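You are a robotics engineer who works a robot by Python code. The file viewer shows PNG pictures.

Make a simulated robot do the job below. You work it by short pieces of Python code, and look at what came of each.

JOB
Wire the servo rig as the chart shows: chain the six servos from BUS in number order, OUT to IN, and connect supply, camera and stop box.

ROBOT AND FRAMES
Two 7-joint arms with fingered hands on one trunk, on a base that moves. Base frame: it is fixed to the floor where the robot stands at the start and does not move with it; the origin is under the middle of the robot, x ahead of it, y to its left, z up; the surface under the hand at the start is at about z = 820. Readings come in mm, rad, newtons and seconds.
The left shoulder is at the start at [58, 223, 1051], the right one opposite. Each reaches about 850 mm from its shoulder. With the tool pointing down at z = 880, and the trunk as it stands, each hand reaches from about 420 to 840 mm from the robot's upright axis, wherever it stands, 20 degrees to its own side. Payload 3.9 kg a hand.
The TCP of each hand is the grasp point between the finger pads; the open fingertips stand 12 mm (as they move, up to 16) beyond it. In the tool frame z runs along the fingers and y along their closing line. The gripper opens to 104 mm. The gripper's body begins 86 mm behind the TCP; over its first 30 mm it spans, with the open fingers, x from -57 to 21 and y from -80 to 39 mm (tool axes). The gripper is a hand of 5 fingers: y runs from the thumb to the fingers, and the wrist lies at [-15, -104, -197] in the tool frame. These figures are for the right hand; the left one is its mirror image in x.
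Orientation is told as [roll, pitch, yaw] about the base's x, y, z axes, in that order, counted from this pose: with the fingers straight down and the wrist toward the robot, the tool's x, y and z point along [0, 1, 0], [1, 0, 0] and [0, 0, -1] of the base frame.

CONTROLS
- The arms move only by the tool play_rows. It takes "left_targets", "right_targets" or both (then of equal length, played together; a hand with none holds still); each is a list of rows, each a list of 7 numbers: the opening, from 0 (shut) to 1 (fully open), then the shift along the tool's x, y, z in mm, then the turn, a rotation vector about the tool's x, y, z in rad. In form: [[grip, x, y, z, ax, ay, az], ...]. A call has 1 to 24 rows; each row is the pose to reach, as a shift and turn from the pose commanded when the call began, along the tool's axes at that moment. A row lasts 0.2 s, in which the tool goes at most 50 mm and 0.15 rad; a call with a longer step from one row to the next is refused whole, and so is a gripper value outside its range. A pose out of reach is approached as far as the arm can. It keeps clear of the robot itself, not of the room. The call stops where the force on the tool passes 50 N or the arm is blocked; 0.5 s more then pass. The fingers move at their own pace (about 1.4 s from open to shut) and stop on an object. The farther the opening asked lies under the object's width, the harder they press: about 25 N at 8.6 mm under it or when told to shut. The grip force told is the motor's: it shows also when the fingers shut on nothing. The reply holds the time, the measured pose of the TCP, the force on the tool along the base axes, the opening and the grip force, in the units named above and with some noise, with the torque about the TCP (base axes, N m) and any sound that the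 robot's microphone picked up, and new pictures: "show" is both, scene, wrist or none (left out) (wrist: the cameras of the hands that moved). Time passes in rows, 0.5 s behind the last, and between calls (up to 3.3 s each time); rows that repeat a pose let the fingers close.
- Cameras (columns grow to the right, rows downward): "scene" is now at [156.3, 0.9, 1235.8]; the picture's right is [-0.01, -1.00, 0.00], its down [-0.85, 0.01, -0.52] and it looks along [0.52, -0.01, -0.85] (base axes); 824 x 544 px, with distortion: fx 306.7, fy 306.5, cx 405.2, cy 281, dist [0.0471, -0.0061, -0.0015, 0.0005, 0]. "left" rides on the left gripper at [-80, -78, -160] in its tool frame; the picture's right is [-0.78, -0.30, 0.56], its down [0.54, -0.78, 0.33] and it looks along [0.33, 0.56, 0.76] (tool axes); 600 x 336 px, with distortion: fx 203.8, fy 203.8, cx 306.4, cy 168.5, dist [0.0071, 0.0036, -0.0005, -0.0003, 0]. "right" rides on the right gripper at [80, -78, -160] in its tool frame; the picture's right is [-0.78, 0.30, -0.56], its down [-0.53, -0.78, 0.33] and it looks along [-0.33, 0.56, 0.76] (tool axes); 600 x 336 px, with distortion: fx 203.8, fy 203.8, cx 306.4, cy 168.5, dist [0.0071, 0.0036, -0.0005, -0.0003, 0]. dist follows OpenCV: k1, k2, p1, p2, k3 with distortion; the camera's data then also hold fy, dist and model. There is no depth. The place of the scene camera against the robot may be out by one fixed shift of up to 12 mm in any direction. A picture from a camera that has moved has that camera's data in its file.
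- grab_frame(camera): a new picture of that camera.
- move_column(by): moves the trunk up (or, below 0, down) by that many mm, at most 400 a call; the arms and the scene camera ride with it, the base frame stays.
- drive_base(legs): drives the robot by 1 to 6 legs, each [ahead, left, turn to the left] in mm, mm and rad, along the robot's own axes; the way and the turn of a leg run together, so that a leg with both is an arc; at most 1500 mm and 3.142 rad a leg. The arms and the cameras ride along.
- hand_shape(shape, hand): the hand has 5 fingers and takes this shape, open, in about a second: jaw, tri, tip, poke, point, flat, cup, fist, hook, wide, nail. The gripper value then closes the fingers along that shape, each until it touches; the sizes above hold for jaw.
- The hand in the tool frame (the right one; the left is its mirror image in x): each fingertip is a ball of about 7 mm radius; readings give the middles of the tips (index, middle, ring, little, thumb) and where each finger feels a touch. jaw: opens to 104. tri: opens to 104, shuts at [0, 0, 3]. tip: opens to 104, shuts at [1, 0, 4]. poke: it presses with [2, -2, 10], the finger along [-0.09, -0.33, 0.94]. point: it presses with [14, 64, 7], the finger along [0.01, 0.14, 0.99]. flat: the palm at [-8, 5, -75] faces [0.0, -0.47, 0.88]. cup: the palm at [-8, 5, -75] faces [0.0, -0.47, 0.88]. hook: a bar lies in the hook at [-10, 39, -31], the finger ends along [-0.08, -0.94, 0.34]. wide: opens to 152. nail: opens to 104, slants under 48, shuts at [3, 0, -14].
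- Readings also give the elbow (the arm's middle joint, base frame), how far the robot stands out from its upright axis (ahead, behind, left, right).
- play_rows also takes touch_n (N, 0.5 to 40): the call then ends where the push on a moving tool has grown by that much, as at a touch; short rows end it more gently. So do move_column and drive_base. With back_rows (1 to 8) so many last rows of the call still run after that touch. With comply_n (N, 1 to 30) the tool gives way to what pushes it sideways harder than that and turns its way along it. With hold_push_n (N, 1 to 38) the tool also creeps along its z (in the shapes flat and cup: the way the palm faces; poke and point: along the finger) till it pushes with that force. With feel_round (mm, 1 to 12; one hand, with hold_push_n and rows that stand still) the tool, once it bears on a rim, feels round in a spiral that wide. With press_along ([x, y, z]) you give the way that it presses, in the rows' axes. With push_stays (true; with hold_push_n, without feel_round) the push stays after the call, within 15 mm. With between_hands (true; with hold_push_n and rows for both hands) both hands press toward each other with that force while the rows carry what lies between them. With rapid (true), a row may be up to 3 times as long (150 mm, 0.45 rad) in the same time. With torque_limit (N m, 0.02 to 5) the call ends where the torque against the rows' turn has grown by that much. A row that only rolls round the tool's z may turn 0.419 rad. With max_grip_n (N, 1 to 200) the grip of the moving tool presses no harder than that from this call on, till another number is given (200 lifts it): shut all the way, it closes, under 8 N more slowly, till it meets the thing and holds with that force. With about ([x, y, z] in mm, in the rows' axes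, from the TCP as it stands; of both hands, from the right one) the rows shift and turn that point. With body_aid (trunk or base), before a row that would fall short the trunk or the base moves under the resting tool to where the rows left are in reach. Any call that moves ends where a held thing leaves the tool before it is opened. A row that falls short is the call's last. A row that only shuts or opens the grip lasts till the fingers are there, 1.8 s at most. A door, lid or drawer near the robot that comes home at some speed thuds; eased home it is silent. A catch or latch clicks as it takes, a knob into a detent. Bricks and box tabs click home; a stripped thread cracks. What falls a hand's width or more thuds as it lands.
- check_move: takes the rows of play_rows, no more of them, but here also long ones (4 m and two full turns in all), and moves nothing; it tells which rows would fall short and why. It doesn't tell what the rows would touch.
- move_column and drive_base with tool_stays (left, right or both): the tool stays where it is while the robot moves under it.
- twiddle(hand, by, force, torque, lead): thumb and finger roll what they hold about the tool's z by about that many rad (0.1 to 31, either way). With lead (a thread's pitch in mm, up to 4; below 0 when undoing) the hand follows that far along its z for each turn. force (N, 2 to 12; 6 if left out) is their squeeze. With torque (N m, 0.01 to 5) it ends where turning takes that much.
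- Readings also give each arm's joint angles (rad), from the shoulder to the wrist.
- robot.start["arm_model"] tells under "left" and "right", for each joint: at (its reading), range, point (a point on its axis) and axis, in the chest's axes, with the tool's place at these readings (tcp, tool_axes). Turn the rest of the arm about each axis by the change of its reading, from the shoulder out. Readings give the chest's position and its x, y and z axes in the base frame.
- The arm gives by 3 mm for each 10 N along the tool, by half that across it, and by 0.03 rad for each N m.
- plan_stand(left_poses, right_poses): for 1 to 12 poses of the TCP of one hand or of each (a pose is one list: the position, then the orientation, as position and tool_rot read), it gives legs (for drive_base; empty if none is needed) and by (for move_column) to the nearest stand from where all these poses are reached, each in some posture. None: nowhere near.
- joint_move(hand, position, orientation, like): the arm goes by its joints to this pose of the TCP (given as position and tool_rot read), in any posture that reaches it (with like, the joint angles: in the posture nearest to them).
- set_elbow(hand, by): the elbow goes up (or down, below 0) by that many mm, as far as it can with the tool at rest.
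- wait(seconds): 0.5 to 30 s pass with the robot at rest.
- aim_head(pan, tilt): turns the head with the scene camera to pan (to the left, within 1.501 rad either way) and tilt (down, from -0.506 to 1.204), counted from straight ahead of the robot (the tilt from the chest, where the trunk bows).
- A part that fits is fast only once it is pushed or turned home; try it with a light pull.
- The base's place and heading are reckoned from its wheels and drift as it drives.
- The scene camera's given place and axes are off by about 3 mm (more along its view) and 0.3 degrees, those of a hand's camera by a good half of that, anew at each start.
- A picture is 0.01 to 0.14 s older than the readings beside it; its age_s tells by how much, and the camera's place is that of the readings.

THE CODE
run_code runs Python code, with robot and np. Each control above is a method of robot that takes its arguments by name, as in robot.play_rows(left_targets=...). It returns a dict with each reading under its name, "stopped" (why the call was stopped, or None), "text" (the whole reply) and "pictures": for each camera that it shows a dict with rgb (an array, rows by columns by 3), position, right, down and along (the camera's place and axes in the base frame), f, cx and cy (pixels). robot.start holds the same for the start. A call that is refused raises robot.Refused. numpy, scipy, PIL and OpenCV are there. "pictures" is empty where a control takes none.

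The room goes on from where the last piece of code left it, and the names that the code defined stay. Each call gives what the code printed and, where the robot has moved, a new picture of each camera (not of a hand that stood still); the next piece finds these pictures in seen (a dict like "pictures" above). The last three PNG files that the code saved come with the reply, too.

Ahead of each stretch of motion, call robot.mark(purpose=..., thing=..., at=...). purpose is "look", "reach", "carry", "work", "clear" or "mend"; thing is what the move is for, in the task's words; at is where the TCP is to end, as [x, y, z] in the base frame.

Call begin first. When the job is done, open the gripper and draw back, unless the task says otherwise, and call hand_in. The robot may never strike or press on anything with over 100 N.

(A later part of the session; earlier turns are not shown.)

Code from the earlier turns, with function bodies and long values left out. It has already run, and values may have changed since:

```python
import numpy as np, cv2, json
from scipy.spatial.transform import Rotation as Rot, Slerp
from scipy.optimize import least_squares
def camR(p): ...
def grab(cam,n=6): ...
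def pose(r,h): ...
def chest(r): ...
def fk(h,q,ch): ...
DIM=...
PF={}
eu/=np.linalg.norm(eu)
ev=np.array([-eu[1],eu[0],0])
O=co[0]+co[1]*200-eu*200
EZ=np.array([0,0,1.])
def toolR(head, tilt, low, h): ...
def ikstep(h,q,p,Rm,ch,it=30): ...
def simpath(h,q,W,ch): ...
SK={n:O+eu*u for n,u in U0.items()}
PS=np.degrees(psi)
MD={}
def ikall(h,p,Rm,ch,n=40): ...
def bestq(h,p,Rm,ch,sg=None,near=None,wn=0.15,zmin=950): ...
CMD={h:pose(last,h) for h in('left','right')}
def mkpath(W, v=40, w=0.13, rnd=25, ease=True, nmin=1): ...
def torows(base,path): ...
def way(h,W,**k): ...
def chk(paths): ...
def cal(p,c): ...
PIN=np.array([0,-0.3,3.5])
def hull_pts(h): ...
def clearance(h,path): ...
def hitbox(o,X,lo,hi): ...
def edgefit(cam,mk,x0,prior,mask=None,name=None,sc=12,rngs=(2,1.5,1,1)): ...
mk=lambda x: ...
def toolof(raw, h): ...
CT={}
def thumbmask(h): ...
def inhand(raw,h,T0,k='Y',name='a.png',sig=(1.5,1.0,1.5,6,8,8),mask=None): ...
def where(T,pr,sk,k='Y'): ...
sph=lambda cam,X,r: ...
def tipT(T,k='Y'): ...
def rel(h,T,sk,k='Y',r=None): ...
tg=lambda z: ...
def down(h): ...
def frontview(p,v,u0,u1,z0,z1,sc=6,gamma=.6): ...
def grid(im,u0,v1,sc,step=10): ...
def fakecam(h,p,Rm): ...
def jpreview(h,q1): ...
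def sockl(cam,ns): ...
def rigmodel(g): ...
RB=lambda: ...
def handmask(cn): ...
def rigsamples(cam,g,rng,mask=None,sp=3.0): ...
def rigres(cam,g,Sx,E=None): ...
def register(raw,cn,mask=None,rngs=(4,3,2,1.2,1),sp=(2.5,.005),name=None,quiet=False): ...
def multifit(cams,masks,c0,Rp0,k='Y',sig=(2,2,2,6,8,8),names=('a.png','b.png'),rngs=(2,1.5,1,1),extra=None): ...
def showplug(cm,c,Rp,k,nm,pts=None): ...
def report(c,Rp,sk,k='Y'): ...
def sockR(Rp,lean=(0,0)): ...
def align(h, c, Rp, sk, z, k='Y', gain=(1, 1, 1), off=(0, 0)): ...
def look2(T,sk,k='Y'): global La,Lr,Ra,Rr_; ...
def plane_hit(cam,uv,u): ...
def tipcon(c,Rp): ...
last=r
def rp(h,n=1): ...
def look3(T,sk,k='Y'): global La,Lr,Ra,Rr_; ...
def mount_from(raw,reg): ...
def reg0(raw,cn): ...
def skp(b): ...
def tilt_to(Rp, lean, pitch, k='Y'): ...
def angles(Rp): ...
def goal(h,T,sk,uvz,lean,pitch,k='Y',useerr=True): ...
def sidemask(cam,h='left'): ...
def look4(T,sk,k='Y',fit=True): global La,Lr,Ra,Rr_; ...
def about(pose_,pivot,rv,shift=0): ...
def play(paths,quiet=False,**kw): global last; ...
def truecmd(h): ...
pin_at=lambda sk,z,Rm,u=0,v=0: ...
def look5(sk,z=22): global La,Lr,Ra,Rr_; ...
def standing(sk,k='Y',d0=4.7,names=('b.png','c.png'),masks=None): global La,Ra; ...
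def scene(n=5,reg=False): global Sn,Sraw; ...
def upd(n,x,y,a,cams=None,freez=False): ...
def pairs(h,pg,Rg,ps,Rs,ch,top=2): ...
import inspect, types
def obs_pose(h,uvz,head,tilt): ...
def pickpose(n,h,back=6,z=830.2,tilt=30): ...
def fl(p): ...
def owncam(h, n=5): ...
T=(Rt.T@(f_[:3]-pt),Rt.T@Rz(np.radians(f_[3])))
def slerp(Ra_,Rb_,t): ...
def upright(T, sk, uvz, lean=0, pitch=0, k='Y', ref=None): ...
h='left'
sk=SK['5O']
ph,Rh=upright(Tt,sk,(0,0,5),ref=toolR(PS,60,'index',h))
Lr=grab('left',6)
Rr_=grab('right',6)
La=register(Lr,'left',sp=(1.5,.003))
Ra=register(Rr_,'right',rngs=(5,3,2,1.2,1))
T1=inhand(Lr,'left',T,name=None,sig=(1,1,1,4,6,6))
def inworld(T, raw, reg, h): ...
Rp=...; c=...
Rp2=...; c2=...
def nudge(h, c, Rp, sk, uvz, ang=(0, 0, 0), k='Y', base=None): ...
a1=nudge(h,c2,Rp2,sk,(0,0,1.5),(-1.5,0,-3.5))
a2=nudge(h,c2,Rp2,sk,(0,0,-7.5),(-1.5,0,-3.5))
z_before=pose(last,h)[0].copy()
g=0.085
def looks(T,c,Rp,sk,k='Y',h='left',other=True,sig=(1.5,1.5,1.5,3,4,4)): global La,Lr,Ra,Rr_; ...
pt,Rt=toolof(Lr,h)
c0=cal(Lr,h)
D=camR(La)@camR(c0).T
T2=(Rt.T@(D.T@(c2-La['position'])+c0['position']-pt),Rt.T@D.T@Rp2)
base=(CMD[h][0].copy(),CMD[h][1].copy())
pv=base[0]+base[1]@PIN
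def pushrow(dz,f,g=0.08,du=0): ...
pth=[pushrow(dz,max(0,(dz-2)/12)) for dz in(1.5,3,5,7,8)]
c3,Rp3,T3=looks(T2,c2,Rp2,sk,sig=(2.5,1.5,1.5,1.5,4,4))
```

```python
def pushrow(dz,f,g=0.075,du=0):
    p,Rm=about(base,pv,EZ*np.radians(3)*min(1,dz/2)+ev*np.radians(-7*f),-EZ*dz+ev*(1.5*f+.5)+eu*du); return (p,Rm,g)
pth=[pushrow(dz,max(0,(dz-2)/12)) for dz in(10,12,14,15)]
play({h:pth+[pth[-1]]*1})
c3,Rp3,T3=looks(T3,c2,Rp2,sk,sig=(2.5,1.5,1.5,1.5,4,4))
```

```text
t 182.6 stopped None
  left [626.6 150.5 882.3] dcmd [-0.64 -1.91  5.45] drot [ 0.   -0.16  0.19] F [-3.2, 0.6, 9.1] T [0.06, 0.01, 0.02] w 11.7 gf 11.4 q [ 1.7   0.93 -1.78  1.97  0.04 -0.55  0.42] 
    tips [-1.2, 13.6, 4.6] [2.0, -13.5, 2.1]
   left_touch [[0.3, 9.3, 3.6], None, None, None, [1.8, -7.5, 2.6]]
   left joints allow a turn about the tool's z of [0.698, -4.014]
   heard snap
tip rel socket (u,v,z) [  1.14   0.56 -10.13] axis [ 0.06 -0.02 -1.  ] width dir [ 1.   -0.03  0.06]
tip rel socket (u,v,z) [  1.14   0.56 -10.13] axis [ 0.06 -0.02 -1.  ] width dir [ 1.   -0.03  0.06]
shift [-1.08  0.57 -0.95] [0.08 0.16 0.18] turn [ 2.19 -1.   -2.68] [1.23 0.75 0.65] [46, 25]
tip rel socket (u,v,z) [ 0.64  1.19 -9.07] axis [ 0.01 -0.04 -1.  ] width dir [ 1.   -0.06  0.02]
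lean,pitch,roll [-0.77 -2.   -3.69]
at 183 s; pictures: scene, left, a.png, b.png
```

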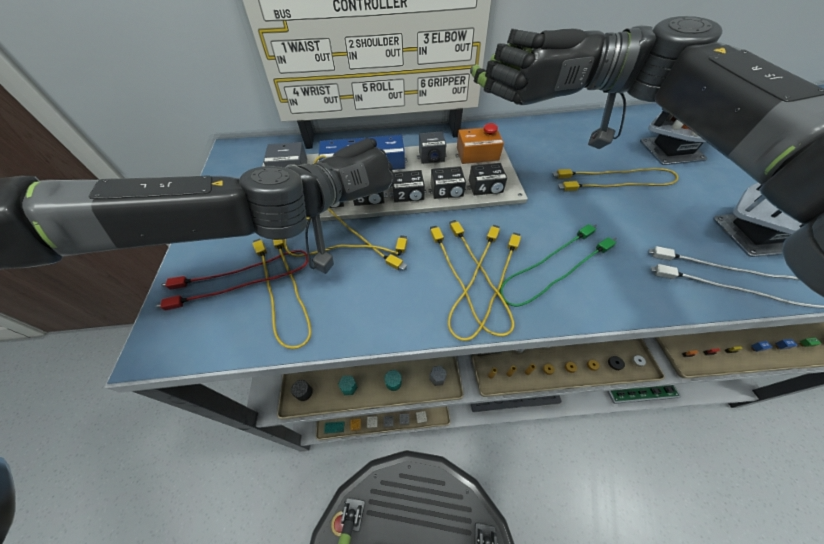

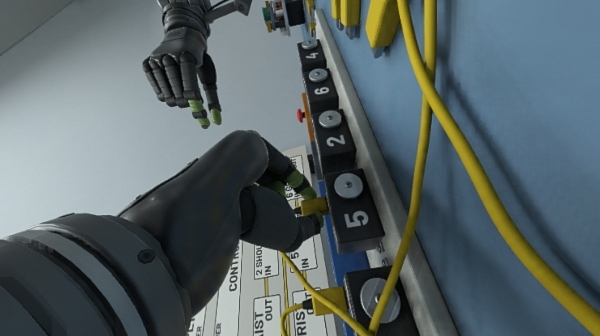

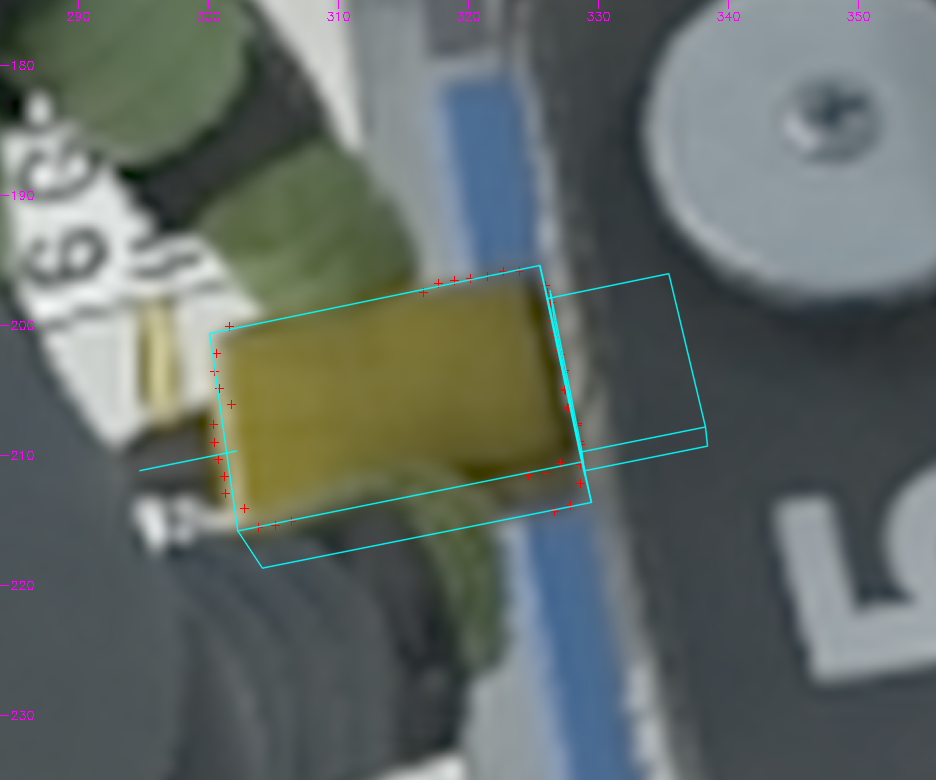

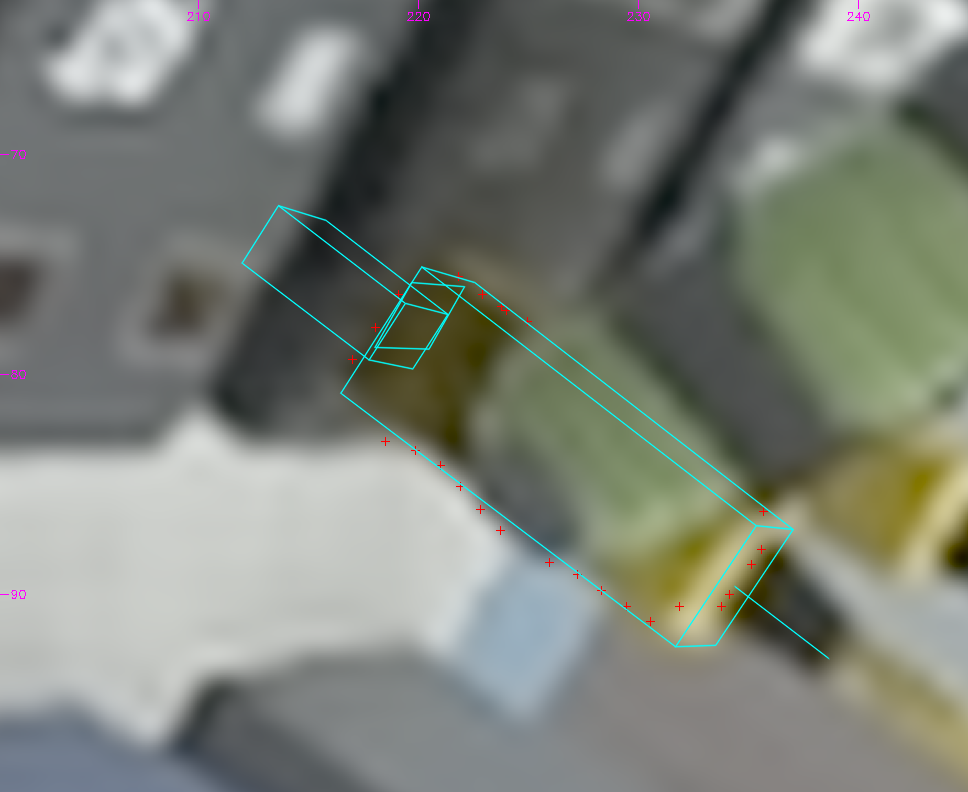

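```python
DONE={'1O':'A1','5O':'B2'}
Sn=scene(6)
for n in ['A2','B1']: upd(n,*PF[n][[0,1,3]])
ch=chest(last); h='left'
pg,Rg=pickpose('A2',h,tilt=26,z=828.2); Ri_l=toolR(PS,64,'index',h)
for o in pairs(h,pg,Rg,pin_at(SK['2I'],30,Ri_l),Ri_l,ch): print(o)
Hh,rr=hull_pts(h); print((pg+Hh@Rg.T).round()[:8])
print(MD[h]['lo'],MD[h]['hi'])
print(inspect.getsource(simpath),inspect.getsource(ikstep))
```

```text
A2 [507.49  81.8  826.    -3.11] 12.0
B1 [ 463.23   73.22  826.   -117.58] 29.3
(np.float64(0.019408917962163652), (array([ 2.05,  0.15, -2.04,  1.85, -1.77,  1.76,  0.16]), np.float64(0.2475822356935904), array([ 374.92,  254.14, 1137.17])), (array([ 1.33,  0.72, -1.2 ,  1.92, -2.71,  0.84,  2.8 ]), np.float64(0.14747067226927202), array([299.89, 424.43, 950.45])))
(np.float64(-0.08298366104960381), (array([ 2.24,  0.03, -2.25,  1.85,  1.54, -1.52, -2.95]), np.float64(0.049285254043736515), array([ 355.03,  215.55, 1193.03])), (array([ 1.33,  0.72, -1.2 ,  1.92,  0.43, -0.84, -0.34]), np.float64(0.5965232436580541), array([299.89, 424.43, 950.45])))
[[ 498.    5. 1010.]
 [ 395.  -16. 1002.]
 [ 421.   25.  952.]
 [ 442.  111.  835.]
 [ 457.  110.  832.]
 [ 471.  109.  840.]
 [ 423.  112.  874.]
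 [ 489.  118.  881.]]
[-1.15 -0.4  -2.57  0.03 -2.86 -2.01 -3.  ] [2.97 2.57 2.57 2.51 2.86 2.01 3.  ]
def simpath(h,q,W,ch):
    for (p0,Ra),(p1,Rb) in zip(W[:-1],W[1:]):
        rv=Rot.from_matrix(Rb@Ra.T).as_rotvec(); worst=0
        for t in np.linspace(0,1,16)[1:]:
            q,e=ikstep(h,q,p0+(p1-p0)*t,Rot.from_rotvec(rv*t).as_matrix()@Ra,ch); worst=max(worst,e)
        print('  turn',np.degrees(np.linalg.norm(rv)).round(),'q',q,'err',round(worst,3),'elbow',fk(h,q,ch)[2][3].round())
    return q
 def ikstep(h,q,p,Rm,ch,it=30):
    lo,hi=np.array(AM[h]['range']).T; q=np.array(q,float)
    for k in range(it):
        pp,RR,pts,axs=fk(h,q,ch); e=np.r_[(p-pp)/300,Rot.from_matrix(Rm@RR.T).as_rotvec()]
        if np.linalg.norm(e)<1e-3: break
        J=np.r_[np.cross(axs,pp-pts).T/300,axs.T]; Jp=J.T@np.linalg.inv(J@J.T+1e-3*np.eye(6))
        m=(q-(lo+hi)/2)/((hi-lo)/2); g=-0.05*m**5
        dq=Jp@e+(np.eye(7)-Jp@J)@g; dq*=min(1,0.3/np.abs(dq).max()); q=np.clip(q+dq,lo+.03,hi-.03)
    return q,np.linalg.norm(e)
at 183 s; pictures: none, as the robot has not moved
```

```python
PF['A2']=np.array([506.92,80.91,826,0.8])
def release(h,back=50,up=22,g=0.22,side=0):
    # open, unload and draw back along -v; returns rows and leaves nothing changed
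    p,Rm=CMD[h]; pm=pose(last,h)[0]; q=np.array([p[0],p[1],pm[2]+1.5])+eu*side
    return [(q,Rm,g),(q+EZ*1,Rm,g)], (q-ev*back+EZ*up,Rm,0.24)
def wayfrom(st,W,**k):
    L=[st]
    for x in W: L.append((np.array(x[0],float),L[-1][1] if len(x)<2 or x[1] is None else x[1],L[-1][2] if len(x)<3 or x[2] is None else x[2]))
    return mkpath(L,**k)
pg,Rg=pickpose('A2',h,tilt=28,z=828.2)
rel_,w1=release(h)
W=[w1,(np.array([545,125,945.]),toolR(-25,35,'index',h)),(np.array([520,105,940.]),toolR(-85,8,'index',h)),(np.array([503,88,905.]),toolR(-145,-14,'index',h)),(pg+EZ*16,Rg)]
pth=rel_+wayfrom(rel_[-1],W,v=35,w=0.14)
clearance(h,pth); chk({h:pth})
simpath(h,np.array(last[h+'_joint angles']),[CMD[h]]+[w[:2] for w in W]+[(pg,Rg)],ch);
```

```text
min clearance [27. 94. 85. 25. 23. 32. 60. 26. 85. 52. 90. 76.]
32 rows: left hand would fall short: row 22, 23, 24 (row 22: the arm would meet the robot's body; short by 2.0 mm and 0.925 rad; another posture of the arm reaches the last pose; with body_aid the robot looks for a place from which the rows are in reach)
left fingertips at the last pose, as now bent (base frame): [[502.0, 94.0, 844.0], [465.0, 78.0, 895.0], [447.0, 76.0, 893.0], [434.0, 74.0, 892.0], [499.0, 68.0, 844.0]]
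  turn 0.0 q [ 1.72  0.99 -1.74  2.17  0.12 -0.68  0.36] err 0.0 elbow [ 256.  485. 1040.]
  turn 50.0 q [ 2.48  0.71 -2.43  1.71 -0.2   0.69  1.06] err 0.145 elbow [ 261.  426. 1208.]
  turn 65.0 q [ 2.11  0.24 -2.06  0.96 -0.53  1.89  0.71] err 0.0 elbow [ 364.  284. 1156.]
  turn 64.0 q [ 2.2   0.02 -2.11  1.33 -1.1   1.9   0.2 ] err 0.001 elbow [ 360.  213. 1183.]
  turn 37.0 q [ 2.21  0.05 -2.18  1.83 -1.6   1.62  0.24] err 0.001 elbow [ 358.  222. 1186.]
  turn 0.0 q [ 2.16  0.06 -2.17  1.82 -1.64  1.64  0.26] err 0.0 elbow [ 366.  223. 1170.]
at 183 s; pictures: scene
```

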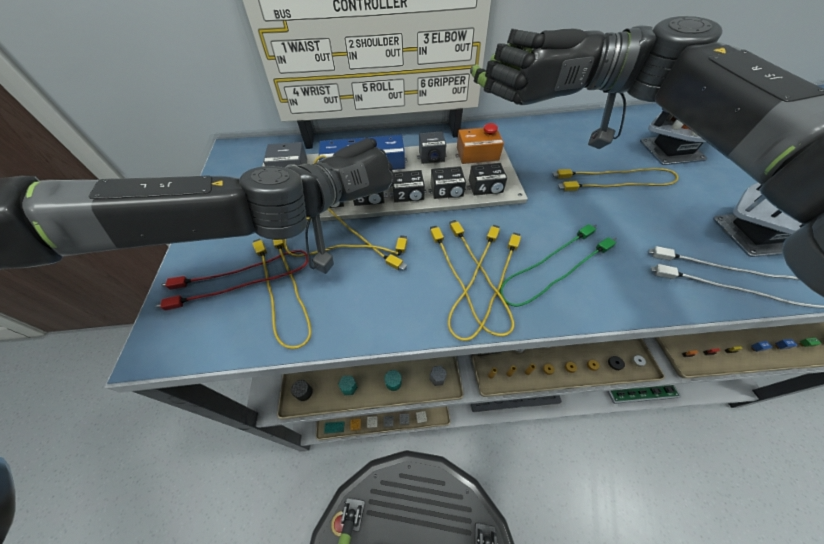

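```python
def describe(h,Rm):
    s_=1 if h=='right' else -1
    Rp=Rm@np.array([[s_*.88,0,.47],[0,1,0],[-.47*s_,0,.88]]).T@np.eye(3) if False else None
    nose=Rm@np.array([s_*.88,0,.47]); return 'nose head %4d elev %4d | z head %4d tilt %4d | y head %4d elev %3d'%(np.degrees(np.arctan2(nose[1],nose[0])),np.degrees(np.arcsin(nose[2]/np.linalg.norm(nose))),np.degrees(np.arctan2(Rm[1,2],Rm[0,2])),np.degrees(np.arccos(-Rm[2,2])),np.degrees(np.arctan2(Rm[1,1],Rm[0,1])),np.degrees(np.arcsin(Rm[2,1])))
q_now=np.array([1.72,0.99,-1.74,2.17,0.12,-0.68,0.36])
for sg in(1,-1):
    b=bestq(h,pg+EZ*16,Rg,ch,sg=sg,near=q_now,wn=0.05); print(sg,b)
    for t in np.linspace(0,1,9):
        p,Rm=fk(h,q_now+(b[0]-q_now)*t,ch)[:2]; print(p.round(),describe(h,Rm))
```

```text
1 (array([ 2.21,  0.05, -2.18,  1.83, -1.6 ,  1.62,  0.24]), np.float64(0.3824811013617264), array([ 358.52,  222.37, 1185.86]))
[578. 138. 907.] nose head  -75 elev  -79 | z head    8 tilt   62 | y head  -75 elev  10
[558.  41. 938.] nose head  -38 elev  -76 | z head  -12 tilt   73 | y head -100 elev   6
[509. -37. 943.] nose head  -18 elev  -71 | z head  -32 tilt   79 | y head -123 elev  -4
[449. -83. 920.] nose head   -7 elev  -64 | z head  -51 tilt   79 | y head -145 elev -19
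[400. -91. 875.] nose head    0 elev  -55 | z head  -67 tilt   70 | y head -171 elev -33
[380. -63. 826.] nose head    4 elev  -44 | z head  -78 tilt   56 | y head  155 elev -41
[397. -13. 794.] nose head    5 elev  -31 | z head  -78 tilt   38 | y head  122 elev -36
[443.  41. 799.] nose head    4 elev  -16 | z head  -51 tilt   22 | y head  100 elev -20
[499.  81. 847.] nose head    0 elev    0 | z head    0 tilt   27 | y head   90 elev   0
-1 (array([ 2.21,  0.05, -2.18,  1.83,  1.54, -1.62, -2.9 ]), np.float64(0.09754991501312205), array([ 358.52,  222.37, 1185.86]))
[578. 138. 907.] nose head  -75 elev  -79 | z head    8 tilt   62 | y head  -75 elev  10
[588. 128. 895.] nose head   64 elev  -78 | z head   13 tilt   69 | y head  -79 elev  -9
[591. 116. 885.] nose head   74 elev  -56 | z head   13 tilt   75 | y head  -85 elev -31
[590. 103. 877.] nose head   72 elev  -34 | z head    9 tilt   79 | y head  -95 elev -54
[583.  89. 869.] nose head   65 elev  -13 | z head    1 tilt   79 | y head -134 elev -75
[571.  78. 861.] nose head   52 elev    3 | z head   -6 tilt   73 | y head  134 elev -68
[554.  72. 853.] nose head   35 elev   13 | z head  -11 tilt   61 | y head  111 elev -45
[530.  73. 847.] nose head   15 elev   11 | z head  -11 tilt   45 | y head  100 elev -21
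[499.  81. 847.] nose head    0 elev    0 | z head    0 tilt   27 | y head   90 elev   0
at 183 s; pictures: none, as the robot has not moved
```

```python
def jorient(h,qa,qb,ts,ch): return [fk(h,qa+(qb-qa)*t,ch)[1] for t in ts]
b=bestq(h,pg+EZ*16,Rg,ch,sg=-1,near=q_now,wn=0.05)
ts=[.15,.3,.45,.6,.75,.88]; Rs=jorient(h,q_now,b[0],ts,ch)
Ps=[[552,128,915],[535,118,922],[522,108,922],[512,98,912],[505,90,895],[501,84,872]]
W=[w1]+[(np.array(p,float),Rm) for p,Rm in zip(Ps,Rs)]+[(pg+EZ*16,Rg)]
pth=rel_+wayfrom(rel_[-1],W,v=35,w=0.145)
clearance(h,pth); chk({h:pth+[(pg,Rg,.22)]})
simpath(h,np.array(last[h+'_joint angles']),[CMD[h]]+[w[:2] for w in W]+[(pg,Rg)],ch);
```

```text
min clearance [27. 94. 85. 25. 23. 32. 56. 26. 80. 52. 89. 76.]
31 rows: left hand would fall short: row 21, 22, 23, 24 (row 21: the arm would meet the robot's body; short by 1.0 mm and 0.593 rad; another posture of the arm reaches the last pose; with body_aid the robot looks for a place from which the rows are in reach)
left fingertips at the last pose, as now bent (base frame): [[502.0, 94.0, 828.0], [465.0, 78.0, 879.0], [447.0, 76.0, 877.0], [434.0, 74.0, 876.0], [499.0, 68.0, 828.0]]
  turn 0.0 q [ 1.72  0.99 -1.74  2.17  0.12 -0.68  0.36] err 0.0 elbow [ 256.  485. 1040.]
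  turn 26.0 q [ 1.91  0.89 -1.87  2.26  0.36 -0.89 -0.08] err 0.0 elbow [ 279.  465. 1079.]
  turn 29.0 q [ 2.06  0.77 -1.94  2.29  0.63 -1.05 -0.53] err 0.0 elbow [ 300.  435. 1119.]
  turn 31.0 q [ 2.16  0.63 -1.98  2.27  0.88 -1.18 -1.  ] err 0.0 elbow [ 316.  401. 1151.]
  turn 33.0 q [ 2.2   0.5  -2.    2.21  1.09 -1.32 -1.5 ] err 0.0 elbow [ 330.  363. 1171.]
  turn 33.0 q [ 2.22  0.36 -2.03  2.12  1.28 -1.45 -2.02] err 0.0 elbow [ 343.  322. 1182.]
  turn 29.0 q [ 2.2   0.23 -2.06  1.99  1.4  -1.58 -2.48] err 0.0 elbow [ 355.  278. 1182.]
  turn 27.0 q [ 2.16  0.09 -2.12  1.83  1.5  -1.69 -2.91] err 0.0 elbow [ 365.  233. 1171.]
  turn 0.0 q [ 2.13  0.08 -2.14  1.82  1.47 -1.68 -2.89] err 0.0 elbow [ 369.  230. 1161.]
at 183 s; pictures: scene
```

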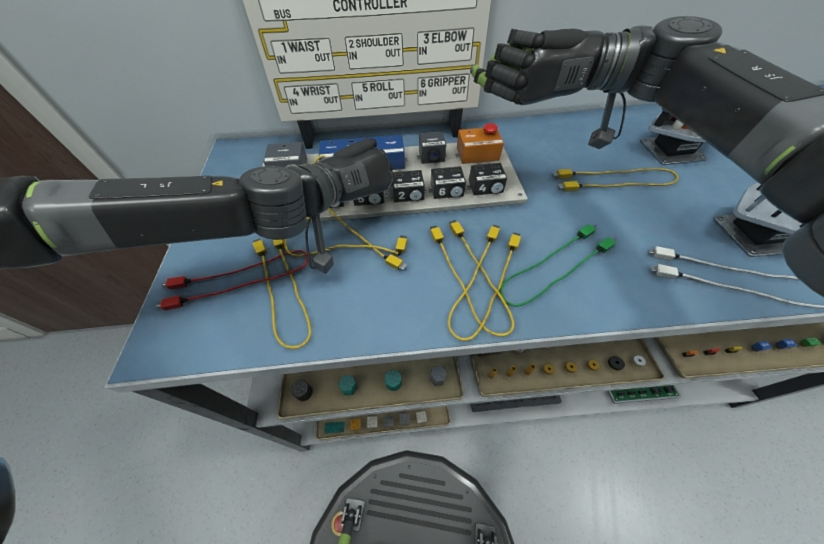

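```python
W=[w1,(np.array([528,120,925.]),Rs[0])]
pth=rel_+wayfrom(rel_[-1],W,v=35,w=0.145)
qa=simpath(h,np.array(last[h+'_joint angles']),[CMD[h]]+[w[:2] for w in W],ch)
b=bestq(h,pg+EZ*35,Rg,ch,sg=-1,near=q_now,wn=0.05); print(b)
pp=[(*fk(h,qa+(b[0]-qa)*t,ch)[:2],0) for t in np.linspace(0,1,13)]
print(np.array([p for p,_,_ in pp]).round().tolist()); clearance(h,pp); chk({h:pth});
for s_ in ikall(h,pg,Rg,ch,80):
    if s_[0][5]<0 and s_[2][2]>1000: print(s_)
```

```text
turn 0.0 q [ 1.72  0.99 -1.74  2.17  0.12 -0.68  0.36] err 0.0 elbow [ 256.  485. 1040.]
  turn 26.0 q [ 1.93  0.89 -1.85  2.35  0.38 -0.98 -0.06] err 0.0 elbow [ 279.  464. 1083.]
(array([ 2.21,  0.09, -2.11,  1.83,  1.54, -1.69, -2.93]), np.float64(0.06868499756358482), array([ 358.09,  234.24, 1186.22]))
[[528.0, 120.0, 925.0], [536.0, 120.0, 918.0], [543.0, 119.0, 912.0], [548.0, 117.0, 907.0], [551.0, 113.0, 902.0], [553.0, 107.0, 897.0], [553.0, 102.0, 892.0], [550.0, 96.0, 887.0], [545.0, 91.0, 881.0], [538.0, 86.0, 876.0], [528.0, 83.0, 871.0], [515.0, 82.0, 868.0], [499.0, 81.0, 866.0]]
min clearance [ 76. 154. 112.  22.  25.  35.  39.  37.  56.  78.  70. 125.]
8 rows: every row is in reach
left fingertips at the last pose, as now bent (base frame): [[534.0, 108.0, 920.0], [477.0, 107.0, 952.0], [478.0, 104.0, 970.0], [477.0, 103.0, 984.0], [529.0, 132.0, 929.0]]
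(array([ 2.45, -0.23, -2.5 ,  1.82,  1.82, -1.2 , -2.92]), np.float64(0.06495265822784813), array([ 311.42,  135.81, 1241.42]))
(array([ 2.4 , -0.16, -2.44,  1.82,  1.75, -1.29, -2.9 ]), np.float64(0.09961338128748487), array([ 325.42,  156.91, 1230.72]))
(array([ 2.34, -0.1 , -2.37,  1.82,  1.68, -1.38, -2.89]), np.float64(0.11295983465442383), array([ 337.73,  176.16, 1217.86]))
(array([ 2.28, -0.04, -2.31,  1.82,  1.62, -1.47, -2.88]), np.float64(0.11986870462590904), array([ 348.39,  193.5 , 1203.33]))
(array([ 2.22,  0.01, -2.24,  1.82,  1.56, -1.55, -2.88]), np.float64(0.12142626763310993), array([ 357.47,  208.96, 1187.52]))
(array([ 2.16,  0.05, -2.18,  1.82,  1.5 , -1.63, -2.88]), np.float64(0.11837920057080176), array([ 365.06,  222.61, 1170.78]))
(array([ 2.1 ,  0.09, -2.11,  1.82,  1.45, -1.71, -2.89]), np.float64(0.11121859241800003), array([ 371.28,  234.52, 1153.35]))
(array([ 2.04,  0.12, -2.05,  1.82,  1.4 , -1.78, -2.9 ]), np.float64(0.10023652458470167), array([ 376.22,  244.79, 1135.45]))
(array([ 1.98,  0.15, -1.98,  1.82,  1.34, -1.85, -2.92]), np.float64(0.08556279922949983), array([ 379.98,  253.52, 1117.25]))
(array([ 1.92,  0.18, -1.92,  1.82,  1.29, -1.92, -2.93]), np.float64(0.06718720606996698), array([ 382.63,  260.8 , 1098.85]))
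(array([ 1.86,  0.2 , -1.85,  1.82,  1.23, -1.98, -2.96]), np.float64(0.023337253292554427), array([ 384.26,  266.71, 1080.35]))
at 183 s; pictures: scene
```

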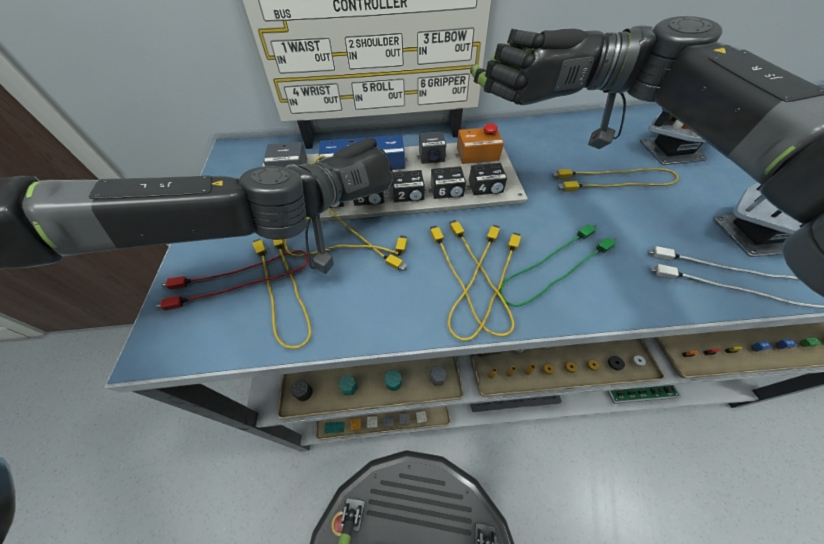

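```python
def camdist(h,q,ch):
    p,Rm,pts,axs=fk(h,q,ch); c=p+Rm@CT[h][0]; a,b_=pts[3],pts[5]; t=np.clip((c-a)@(b_-a)/((b_-a)@(b_-a)),0,1); return np.linalg.norm(c-a-t*(b_-a))
print([round(camdist(h,q_now+(b[0]-q_now)*t,ch)) for t in np.linspace(0,1,13)])
for q6 in(-.6,-1,-1.3,-1.6,-1.9):
    print(q6,[round(camdist(h,np.r_[qa[:5],q6,q7],ch)) for q7 in np.arange(-3,3.01,.5)])
```

```text
[106, 106, 106, 106, 102, 94, 84, 75, 74, 79, 89, 98, 104]
-0.6 [106, 106, 106, 106, 106, 106, 106, 106, 106, 106, 106, 106, 106]
-1 [106, 105, 98, 94, 99, 106, 106, 106, 106, 106, 106, 106, 106]
-1.3 [106, 99, 83, 75, 86, 102, 106, 106, 106, 106, 106, 106, 106]
-1.6 [106, 91, 64, 49, 70, 96, 106, 106, 106, 106, 106, 106, 106]
-1.9 [104, 83, 47, 20, 55, 89, 105, 106, 106, 106, 106, 106, 106]
at 183 s; pictures: none, as the robot has not moved
```

```python
def boxsd(Y,lo,hi):
    d=np.maximum(np.array(lo)-Y,Y-np.array(hi)); return np.linalg.norm(np.maximum(d,0),axis=-1)+np.minimum(d.max(-1),0)
def worldsd(X):
    Y=(X-O)@RB().T; Y[:,2]=X[:,2]
    return np.min([X[:,2]-831,boxsd(Y,[-15,-40,700],[425,12,868]),boxsd(Y,[-10,-8,700],[420,8,900]),boxsd(Y,[-30,60,700],[450,140,900]),boxsd(Y,[-80,145,700],[480,300,1400])],0)
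def jplan(h,qa,qb,ch,via=None,N=11,sg=None,init=None,wp=1/45.,clr=18,elz=1080):
    Hh,rr=hull_pts(h); Hh=np.r_[Hh,[[0,0,8],[0,22,0],[0,-22,0]]]; rr=np.r_[rr,20,8,8]; lo,hi=MD[h]['lo'],MD[h]['hi']
    pa,pb=fk(h,qa,ch)[0],fk(h,qb,ch)[0]; ts=np.linspace(0,1,N+2)[1:-1]
    V=np.array([pa]+list(via or [])+[pb]); ref=np.array([np.interp(ts,np.linspace(0,1,len(V)),V[:,j]) for j in range(3)]).T
    wj=np.array([2,2,2,2,1,1,1.])
    def loc(q,i):
        p,Rm,pts,axs=fk(h,q,ch); c=p+Rm@CT[h][0]; a,b_=pts[3],pts[5]; t=np.clip((c-a)@(b_-a)/((b_-a)@(b_-a)),0,1); cd=np.linalg.norm(c-a-t*(b_-a))
        need=clr*min(1,4*min(ts[i],1-ts[i]))
        return np.r_[(p-ref[i])*wp,np.maximum(0,need-(worldsd(p+Hh@Rm.T)-rr))/4,max(0,101-cd)/2,np.maximum(0,.25-np.minimum(q-lo,hi-q))*8,(max(0,.45-sg*q[5])*8 if sg else 0),(a[2]-elz)/150]
    def f(x):
        Q=np.r_[[qa],x.reshape(N,7),[qb]]
        return np.r_[(np.diff(Q,2,0)*wj*9).ravel(),(np.diff(Q,1,0)*wj*2).ravel(),np.concatenate([loc(Q[i+1],i) for i in range(N)])]
    def jac(x):
        Q=x.reshape(N,7); I=np.eye(N+2)[:,1:-1]; A=[np.kron(np.diff(I,2,0),np.diag(wj*9)),np.kron(np.diff(I,1,0),np.diag(wj*2))]
        for i in range(N):
            l0=loc(Q[i],i); B=np.zeros((len(l0),7*N))
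            for j in range(7): B[:,7*i+j]=(loc(Q[i]+1e-4*np.eye(7)[j],i)-l0)/1e-4
            A.append(B)
        return np.vstack(A)
    K_=np.array([qa]+list(init or [])+[qb]); x0=np.array([np.interp(ts,np.linspace(0,1,len(K_)),K_[:,j]) for j in range(7)]).T
    so=least_squares(f,x0.ravel(),jac,max_nfev=60); Q=np.r_[[qa],so.x.reshape(N,7),[qb]]
    return Q,so.cost
def showQ(h,Q,ch,step=1):
    for q in Q[::step]:
        p,Rm,pts,_=fk(h,q,ch); print(q,p.round(),round(camdist(h,q,ch)),round(pts[3][2]),describe(h,Rm))
qb=bestq(h,pg+EZ*16,Rg,ch,sg=-1,near=q_now,wn=0.05)[0]
Q,cost=jplan(h,q_now,qb,ch,via=[np.array([530,115,925.]),np.array([505,90,905.])],sg=-1); print(cost); showQ(h,Q,ch)
W=[w1]+[fk(h,q,ch)[:2] for q in Q[1:-1]]+[(pg+EZ*16,Rg)]
pth=rel_+wayfrom(rel_[-1],W,v=35,w=0.145); clearance(h,pth); chk({h:pth+[(pg,Rg,.22)]});
```

```text
7.006333310355106
[ 1.72  0.99 -1.74  2.17  0.12 -0.68  0.36] [578. 138. 907.] 106 1040 nose head  -75 elev  -79 | z head    8 tilt   62 | y head  -75 elev  10
[ 1.79  0.99 -1.77  2.2   0.3  -0.67 -0.01] [567. 133. 912.] 106 1052 nose head   37 elev  -83 | z head    8 tilt   67 | y head  -83 elev  -3
[ 1.85  0.99 -1.8   2.23  0.48 -0.67 -0.38] [555. 128. 916.] 106 1064 nose head   58 elev  -70 | z head    4 tilt   72 | y head  -90 elev -16
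[ 1.91  0.98 -1.83  2.25  0.64 -0.68 -0.74] [544. 121. 920.] 106 1076 nose head   57 elev  -57 | z head    0 tilt   76 | y head  -98 elev -30
[ 1.97  0.96 -1.86  2.26  0.8  -0.71 -1.09] [535. 114. 921.] 105 1088 nose head   53 elev  -44 | z head   -7 tilt   79 | y head -107 elev -43
[ 2.02  0.93 -1.89  2.25  0.95 -0.75 -1.42] [528. 105. 919.] 103 1101 nose head   48 elev  -33 | z head  -14 tilt   79 | y head -120 elev -56
[ 2.08  0.87 -1.92  2.23  1.09 -0.81 -1.73] [522.  96. 914.] 101 1115 nose head   42 elev  -22 | z head  -22 tilt   77 | y head -142 elev -67
[ 2.12  0.8  -1.95  2.2   1.2  -0.89 -2.01] [518.  86. 907.] 101 1131 nose head   35 elev  -13 | z head  -29 tilt   73 | y head  172 elev -72
[ 2.17  0.69 -1.98  2.15  1.3  -1.01 -2.24] [516.  81. 896.] 101 1149 nose head   27 elev   -5 | z head  -33 tilt   66 | y head  129 elev -65
[ 2.2   0.56 -2.02  2.08  1.37 -1.16 -2.44] [514.  80. 884.] 101 1167 nose head   20 elev    0 | z head  -34 tilt   56 | y head  110 elev -50
[ 2.22  0.4  -2.06  2.01  1.43 -1.33 -2.61] [514.  82. 873.] 102 1182 nose head   13 elev    3 | z head  -30 tilt   45 | y head  101 elev -34
[ 2.23  0.23 -2.11  1.92  1.48 -1.48 -2.76] [511.  82. 863.] 103 1189 nose head    6 elev    3 | z head  -19 tilt   35 | y head   95 elev -17
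[ 2.21  0.05 -2.18  1.83  1.54 -1.62 -2.9 ] [499.  81. 847.] 104 1186 nose head    0 elev    0 | z head    0 tilt   27 | y head   90 elev   0
min clearance [27. 94. 85. 25. 23. 32. 60. 26. 76. 52. 90. 76.]
31 rows: left hand would fall short: row 21, 22, 23, 24 (row 21: the arm would meet the robot's body; short by 0.0 mm and 0.663 rad; another posture of the arm reaches the last pose; with body_aid the robot looks for a place from which the rows are in reach)
left fingertips at the last pose, as now bent (base frame): [[502.0, 94.0, 828.0], [465.0, 78.0, 879.0], [447.0, 76.0, 877.0], [434.0, 74.0, 876.0], [499.0, 68.0, 828.0]]
at 183 s; pictures: scene
```

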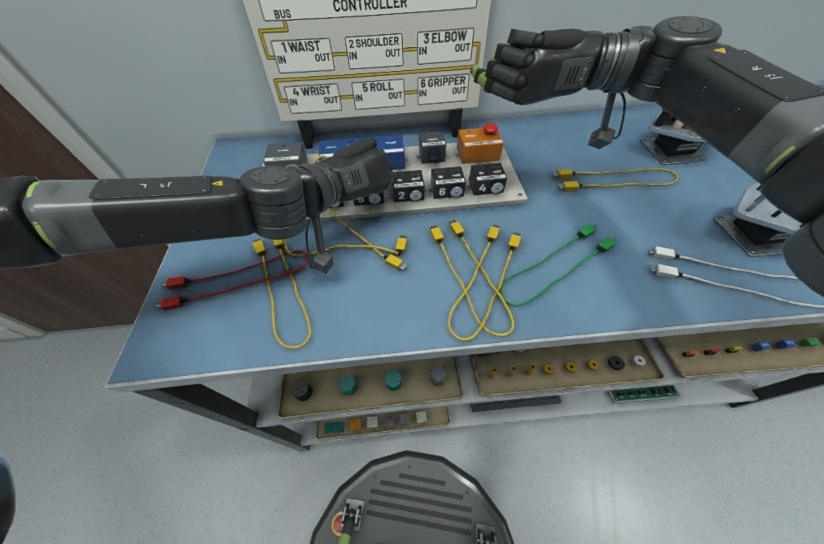

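```python
def chkW(h,W,tag=''):
    r_=robot.check_move(**{h+'_targets':torows(CMD[h],[(w[0],w[1],.2) for w in W])}); print(tag,r_['text'].split('\n')[0]); return r_
Wk=[w1[:2]]+[fk(h,q,ch)[:2] for q in Q[1:]]
chkW(h,Wk,'knots')
chkW(h,[(p+np.array([0,200.*i/12,0]),Rm) for i,(p,Rm) in enumerate(Wk)],'y+200')
chkW(h,[(p+np.array([100.*i/12,0,0]),Rm) for i,(p,Rm) in enumerate(Wk)],'x+100')
chkW(h,[(p+np.array([0,0,-60.*i/12]),Rm) for i,(p,Rm) in enumerate(Wk)],'z-60')
qb2=bestq(h,pg+EZ*16,Rg,ch,sg=1,near=q_now,wn=0.05)[0]
Q2,cost=jplan(h,q_now,qb2,ch,via=[np.array([530,115,925.]),np.array([505,90,905.])]); print(cost); showQ(h,Q2,ch)
chkW(h,[w1[:2]]+[fk(h,q,ch)[:2] for q in Q2[1:]],'through');
```

```text
knots left hand would fall short: row 12, 13 (row 12: the arm would meet the robot's body; short by 1.0 mm and 0.663 rad; another posture of the arm reaches the last pose; with body_aid the robot looks for a place from which the rows are in reach)
y+200 every row is in reach
x+100 left hand would fall short: row 12, 13 (row 12: the arm would meet the robot's body; short by 0.0 mm and 0.175 rad; another posture of the arm reaches the last pose; with body_aid the robot looks for a place from which the rows are in reach)
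z-60 left hand would fall short: row 12, 13 (row 12: the arm would meet the robot's body; short by 1.0 mm and 0.436 rad; the last pose is in reach with the trunk moved by -50.0 mm; with body_aid the robot looks for a place from which the rows are in reach)
5.934528827113941
[ 1.72  0.99 -1.74  2.17  0.12 -0.68  0.36] [578. 138. 907.] 106 1040 nose head  -75 elev  -79 | z head    8 tilt   62 | y head  -75 elev  10
[ 1.76  1.04 -1.8   2.13 -0.03 -0.41  0.38] [576. 127. 916.] 106 1046 nose head  -59 elev  -78 | z head   -1 tilt   67 | y head  -87 elev   9
[ 1.8   1.08 -1.85  2.09 -0.18 -0.15  0.4 ] [566. 119. 921.] 106 1052 nose head  -40 elev  -78 | z head  -11 tilt   71 | y head  -99 elev   5
[ 1.85  1.09 -1.88  2.04 -0.33  0.09  0.41] [551. 112. 923.] 106 1060 nose head  -14 elev  -77 | z head  -21 tilt   74 | y head -111 elev  -1
[ 1.91  1.08 -1.9   1.99 -0.49  0.32  0.41] [537. 107. 923.] 106 1070 nose head    9 elev  -73 | z head  -29 tilt   74 | y head -123 elev -11
[ 1.98  1.04 -1.92  1.95 -0.65  0.52  0.41] [525. 102. 920.] 106 1084 nose head   22 elev  -65 | z head  -37 tilt   72 | y head -135 elev -23
[ 2.04  0.97 -1.93  1.91 -0.8   0.71  0.4 ] [517.  98. 914.] 106 1101 nose head   27 elev  -55 | z head  -43 tilt   68 | y head -149 elev -34
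[ 2.11  0.87 -1.93  1.88 -0.95  0.89  0.38] [511.  93. 907.] 106 1121 nose head   28 elev  -44 | z head  -48 tilt   61 | y head -169 elev -44
[ 2.16  0.74 -1.95  1.86 -1.1   1.06  0.36] [507.  89. 898.] 106 1144 nose head   26 elev  -33 | z head  -50 tilt   53 | y head  163 elev -47
[ 2.2   0.59 -1.98  1.84 -1.23  1.22  0.33] [506.  88. 886.] 106 1165 nose head   23 elev  -22 | z head  -48 tilt   43 | y head  136 elev -43
[ 2.22  0.42 -2.03  1.83 -1.37  1.37  0.31] [506.  87. 875.] 105 1181 nose head   17 elev  -12 | z head  -39 tilt   34 | y head  115 elev -31
[ 2.23  0.24 -2.09  1.83 -1.49  1.5   0.27] [505.  86. 864.] 105 1190 nose head   10 elev   -4 | z head  -21 tilt   28 | y head  101 elev -16
[ 2.21  0.05 -2.18  1.83 -1.6   1.62  0.24] [499.  81. 847.] 105 1186 nose head    0 elev    0 | z head    0 tilt   27 | y head   90 elev   0
through left hand would fall short: row 13 (row 13: the arm would meet the robot's body; short by 2.0 mm and 0.524 rad; another posture of the arm reaches the last pose; with body_aid the robot looks for a place from which the rows are in reach)
at 183 s; pictures: scene
```

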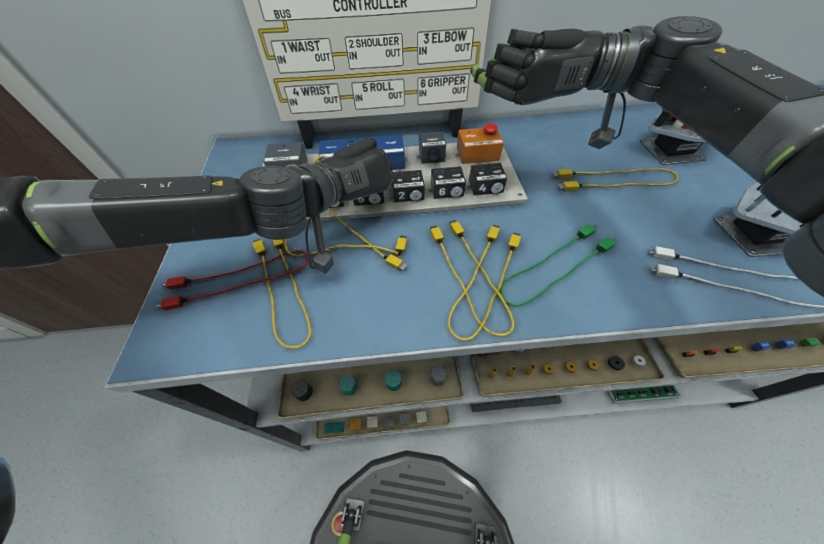

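```python
h='right'; qr=np.array(last['right_joint angles']); Ri_r=toolR(PS,62,'index',h)
for n in('F1','F2'):
    pg,Rg=pickpose(n,h,tilt=28,z=828.2)
    for s_ in('4O','5I'):
        print(n,s_); [print('  ',o) for o in pairs(h,pg,Rg,pin_at(SK[s_],24,Ri_r,v=-3),Ri_r,ch)]
    W=[(pg+EZ*80,slerp(CMD[h][1],Rg,.6)),(pg+EZ*16,Rg),(pg,Rg),(pg+EZ*50,Rg)]
    for s_ in('4O','5I'):
        ps=pin_at(SK[s_],18,Ri_r,v=-3); chkW(h,W+[(ps-ev*80+EZ*40,slerp(Rg,Ri_r,.7)),(ps+EZ*20,Ri_r),(ps,Rot.from_rotvec(ev*np.radians(7)).as_matrix()@Ri_r)],n+s_)
```

```text
F1 4O
   (np.float64(0.42634125883779017), (array([ 1.57,  0.53, -1.31,  0.72,  1.84, -0.93, -0.01]), np.float64(0.6870963005968521), array([ 349.14, -374.6 , 1002.38])), (array([ 1.4 ,  0.67, -1.2 ,  1.52,  1.6 , -0.54, -1.59]), np.float64(0.9981906798414817), array([ 317.14, -411.73,  964.26])))
   (np.float64(0.11851185855455351), (array([ 1.91,  0.45, -2.36,  0.72, -0.2 ,  0.7 ,  2.8 ]), np.float64(0.19991991804207476), array([ 359.67, -355.42, 1082.64])), (array([ 1.75,  0.69, -1.73,  1.52, -1.08,  0.26,  1.36]), np.float64(0.8377567346938775), array([ 325.43, -418.5 , 1044.89])))
F1 5I
   (np.float64(0.4420711835775291), (array([ 1.41,  0.45, -0.79,  0.72,  1.39, -1.1 ,  0.  ]), np.float64(0.6870963005968521), array([ 349.78, -355.35,  963.32])), (array([ 1.43,  0.12, -1.31,  1.45,  0.73, -0.64, -0.72]), np.float64(0.5165236222726843), array([ 374.33, -242.69,  951.9 ])))
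   (np.float64(0.09885168224217628), (array([ 1.91,  0.45, -2.36,  0.72, -0.2 ,  0.7 ,  2.8 ]), np.float64(0.19991991804207476), array([ 359.67, -355.42, 1082.64])), (array([ 1.67,  0.14, -1.62,  1.45, -2.46,  0.48,  2.78]), np.float64(0.21854866583467558), array([ 387.01, -250.15, 1021.3 ])))
F14O every row is in reach
F15I every row is in reach
F2 4O
   (np.float64(0.427807745811493), (array([ 1.68,  0.7 , -1.62,  0.98,  2.06, -0.8 ,  0.02]), np.float64(0.8010304654168476), array([ 324.5 , -418.97, 1029.59])), (array([ 1.54,  0.69, -1.41,  1.52,  1.74, -0.42, -1.61]), np.float64(0.9981906798414817), array([ 320.56, -418.46,  996.66])))
   (np.float64(0.1188423869988447), (array([ 1.99,  0.58, -2.36,  0.98, -0.27,  0.61,  2.81]), np.float64(0.19479523167022705), array([ 336.85, -393.2 , 1102.36])), (array([ 1.75,  0.69, -1.73,  1.52, -1.08,  0.26,  1.36]), np.float64(0.8377567346938775), array([ 325.43, -418.5 , 1044.89])))
F2 5I
   (np.float64(0.44227833552189794), (array([ 1.36,  0.61, -0.89,  0.98,  1.49, -1.08,  0.09]), np.float64(0.9238442050286677), array([ 322.41, -399.84,  955.22])), (array([ 1.51,  0.13, -1.41,  1.45,  0.73, -0.59, -0.61]), np.float64(0.532961499133795), array([ 380.05, -247.66,  974.64])))
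   (np.float64(0.09804297254762173), (array([ 1.99,  0.58, -2.36,  0.98, -0.27,  0.61,  2.81]), np.float64(0.19479523167022705), array([ 336.85, -393.2 , 1102.36])), (array([ 1.67,  0.14, -1.62,  1.45, -2.46,  0.48,  2.78]), np.float64(0.21854866583467558), array([ 387.01, -250.15, 1021.3 ])))
F24O every row is in reach
F25I every row is in reach
at 183 s; pictures: scene
```

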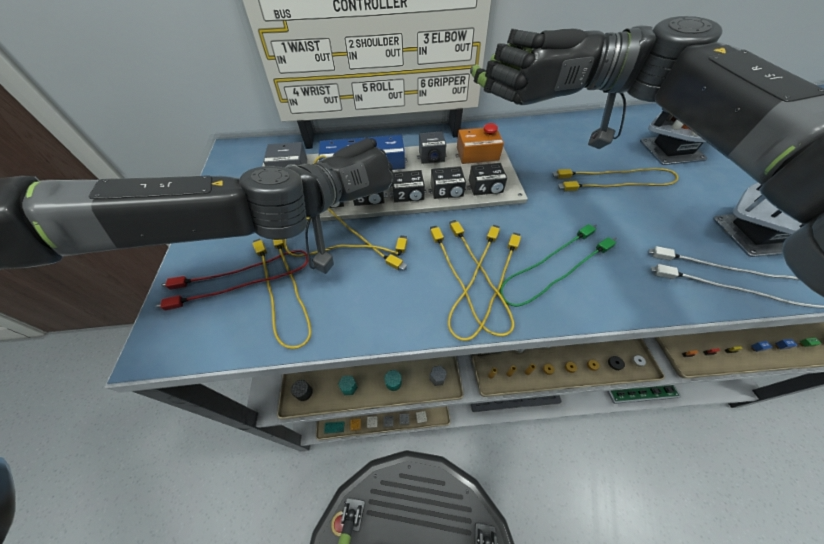

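```python
h='right'; CMD[h]=(truecmd(h),CMD[h][1])
pg,Rg=pickpose('F1',h,tilt=28,z=828.2)
qb=bestq(h,pg+EZ*16,Rg,ch,sg=-1,near=qr,wn=0.1)[0]
Q,cost=jplan(h,qr,qb,ch,via=[np.array([715,-130,975.]),np.array([730,-210,900.])],clr=30,elz=1020); print(cost); showQ(h,Q,ch)
W=[fk(h,q,ch)[:2]+(0.24,) for q in Q[1:-2]]+[(pg+EZ*32,Rg),(pg+EZ*16,Rg)]
pR=way(h,W,v=35,w=0.14); clearance(h,pR)
rel_,w1=release('left',back=60,up=25)
pk=O+np.array([-30,-110,95])@RB()
pL=rel_+wayfrom(rel_[-1],[w1,(w1[0]-ev*35+EZ*35-eu*50,None),(pk,toolR(PS-5,50,'index','left'))],v=35); clearance('left',pL)
print(len(pL),len(pR)); chk({'left':pL,'right':pR});
```

```text
7.159833320036864
[ 1.72  0.38 -1.52  0.72 -0.07  1.22  0.04] [ 702.  -25. 1022.] 106 1041 nose head   51 elev  -63 | z head   52 tilt   88 | y head  142 elev   0
[ 1.66  0.48 -1.53  0.87  0.1   1.06  0.09] [ 708.  -49. 1013.] 106 1024 nose head   70 elev  -60 | z head   46 tilt   88 | y head  135 elev  13
[ 1.61  0.58 -1.53  1.01  0.28  0.9   0.14] [ 713.  -74. 1001.] 106 1010 nose head   85 elev  -54 | z head   40 tilt   85 | y head  127 elev  27
[ 1.57  0.66 -1.52  1.14  0.46  0.72  0.19] [ 719. -100.  989.] 106 1001 nose head   93 elev  -46 | z head   35 tilt   80 | y head  116 elev  40
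[ 1.53  0.73 -1.5   1.25  0.64  0.53  0.22] [ 727. -124.  975.] 106 995 nose head   97 elev  -38 | z head   30 tilt   73 | y head   99 elev  51
[ 1.51  0.77 -1.47  1.32  0.82  0.32  0.24] [ 737. -147.  957.] 106 993 nose head   99 elev  -31 | z head   27 tilt   64 | y head   73 elev  56
[ 1.5   0.79 -1.43  1.35  0.99  0.09  0.25] [ 744. -168.  936.] 106 992 nose head   99 elev  -25 | z head   26 tilt   54 | y head   47 elev  52
[ 1.5   0.78 -1.37  1.34  1.15 -0.15  0.24] [ 749. -188.  915.] 106 992 nose head   98 elev  -20 | z head   28 tilt   44 | y head   29 elev  44
[ 1.5   0.76 -1.31  1.28  1.28 -0.37  0.21] [ 749. -203.  899.] 106 992 nose head   98 elev  -16 | z head   33 tilt   34 | y head   20 elev  33
[ 1.51  0.71 -1.23  1.19  1.39 -0.58  0.18] [ 748. -211.  888.] 106 992 nose head   98 elev  -13 | z head   45 tilt   27 | y head   14 elev  24
[ 1.51  0.65 -1.16  1.06  1.48 -0.76  0.14] [ 746. -217.  878.] 106 991 nose head   99 elev   -9 | z head   63 tilt   23 | y head   11 elev  15
[ 1.51  0.58 -1.08  0.9   1.53 -0.91  0.09] [ 744. -220.  868.] 106 990 nose head   99 elev   -4 | z head   82 tilt   24 | y head   10 elev   7
[ 1.5   0.5  -1.01  0.73  1.57 -1.05  0.03] [ 735. -221.  847.] 106 986 nose head  100 elev    0 | z head  100 tilt   27 | y head   10 elev   0
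min clearance [ 57.  82.  99.  25.  23.  32.  60.  63.  96.  59.  90. 108.]
min clearance [ 27.  94.  85.  78.  63.  50.  94.  26.  85.  52. 147.  76.]
12 22
22 rows: every row is in reach
left fingertips at the last pose, as now bent (base frame): [[479.0, 317.0, 958.0], [435.0, 325.0, 1006.0], [441.0, 328.0, 1023.0], [444.0, 331.0, 1036.0], [476.0, 343.0, 962.0]]
right fingertips at the last pose, as now bent (base frame): [[757.0, -215.0, 844.0], [737.0, -251.0, 885.0], [737.0, -269.0, 885.0], [739.0, -282.0, 886.0], [713.0, -223.0, 845.0]]
at 183 s; pictures: scene
```

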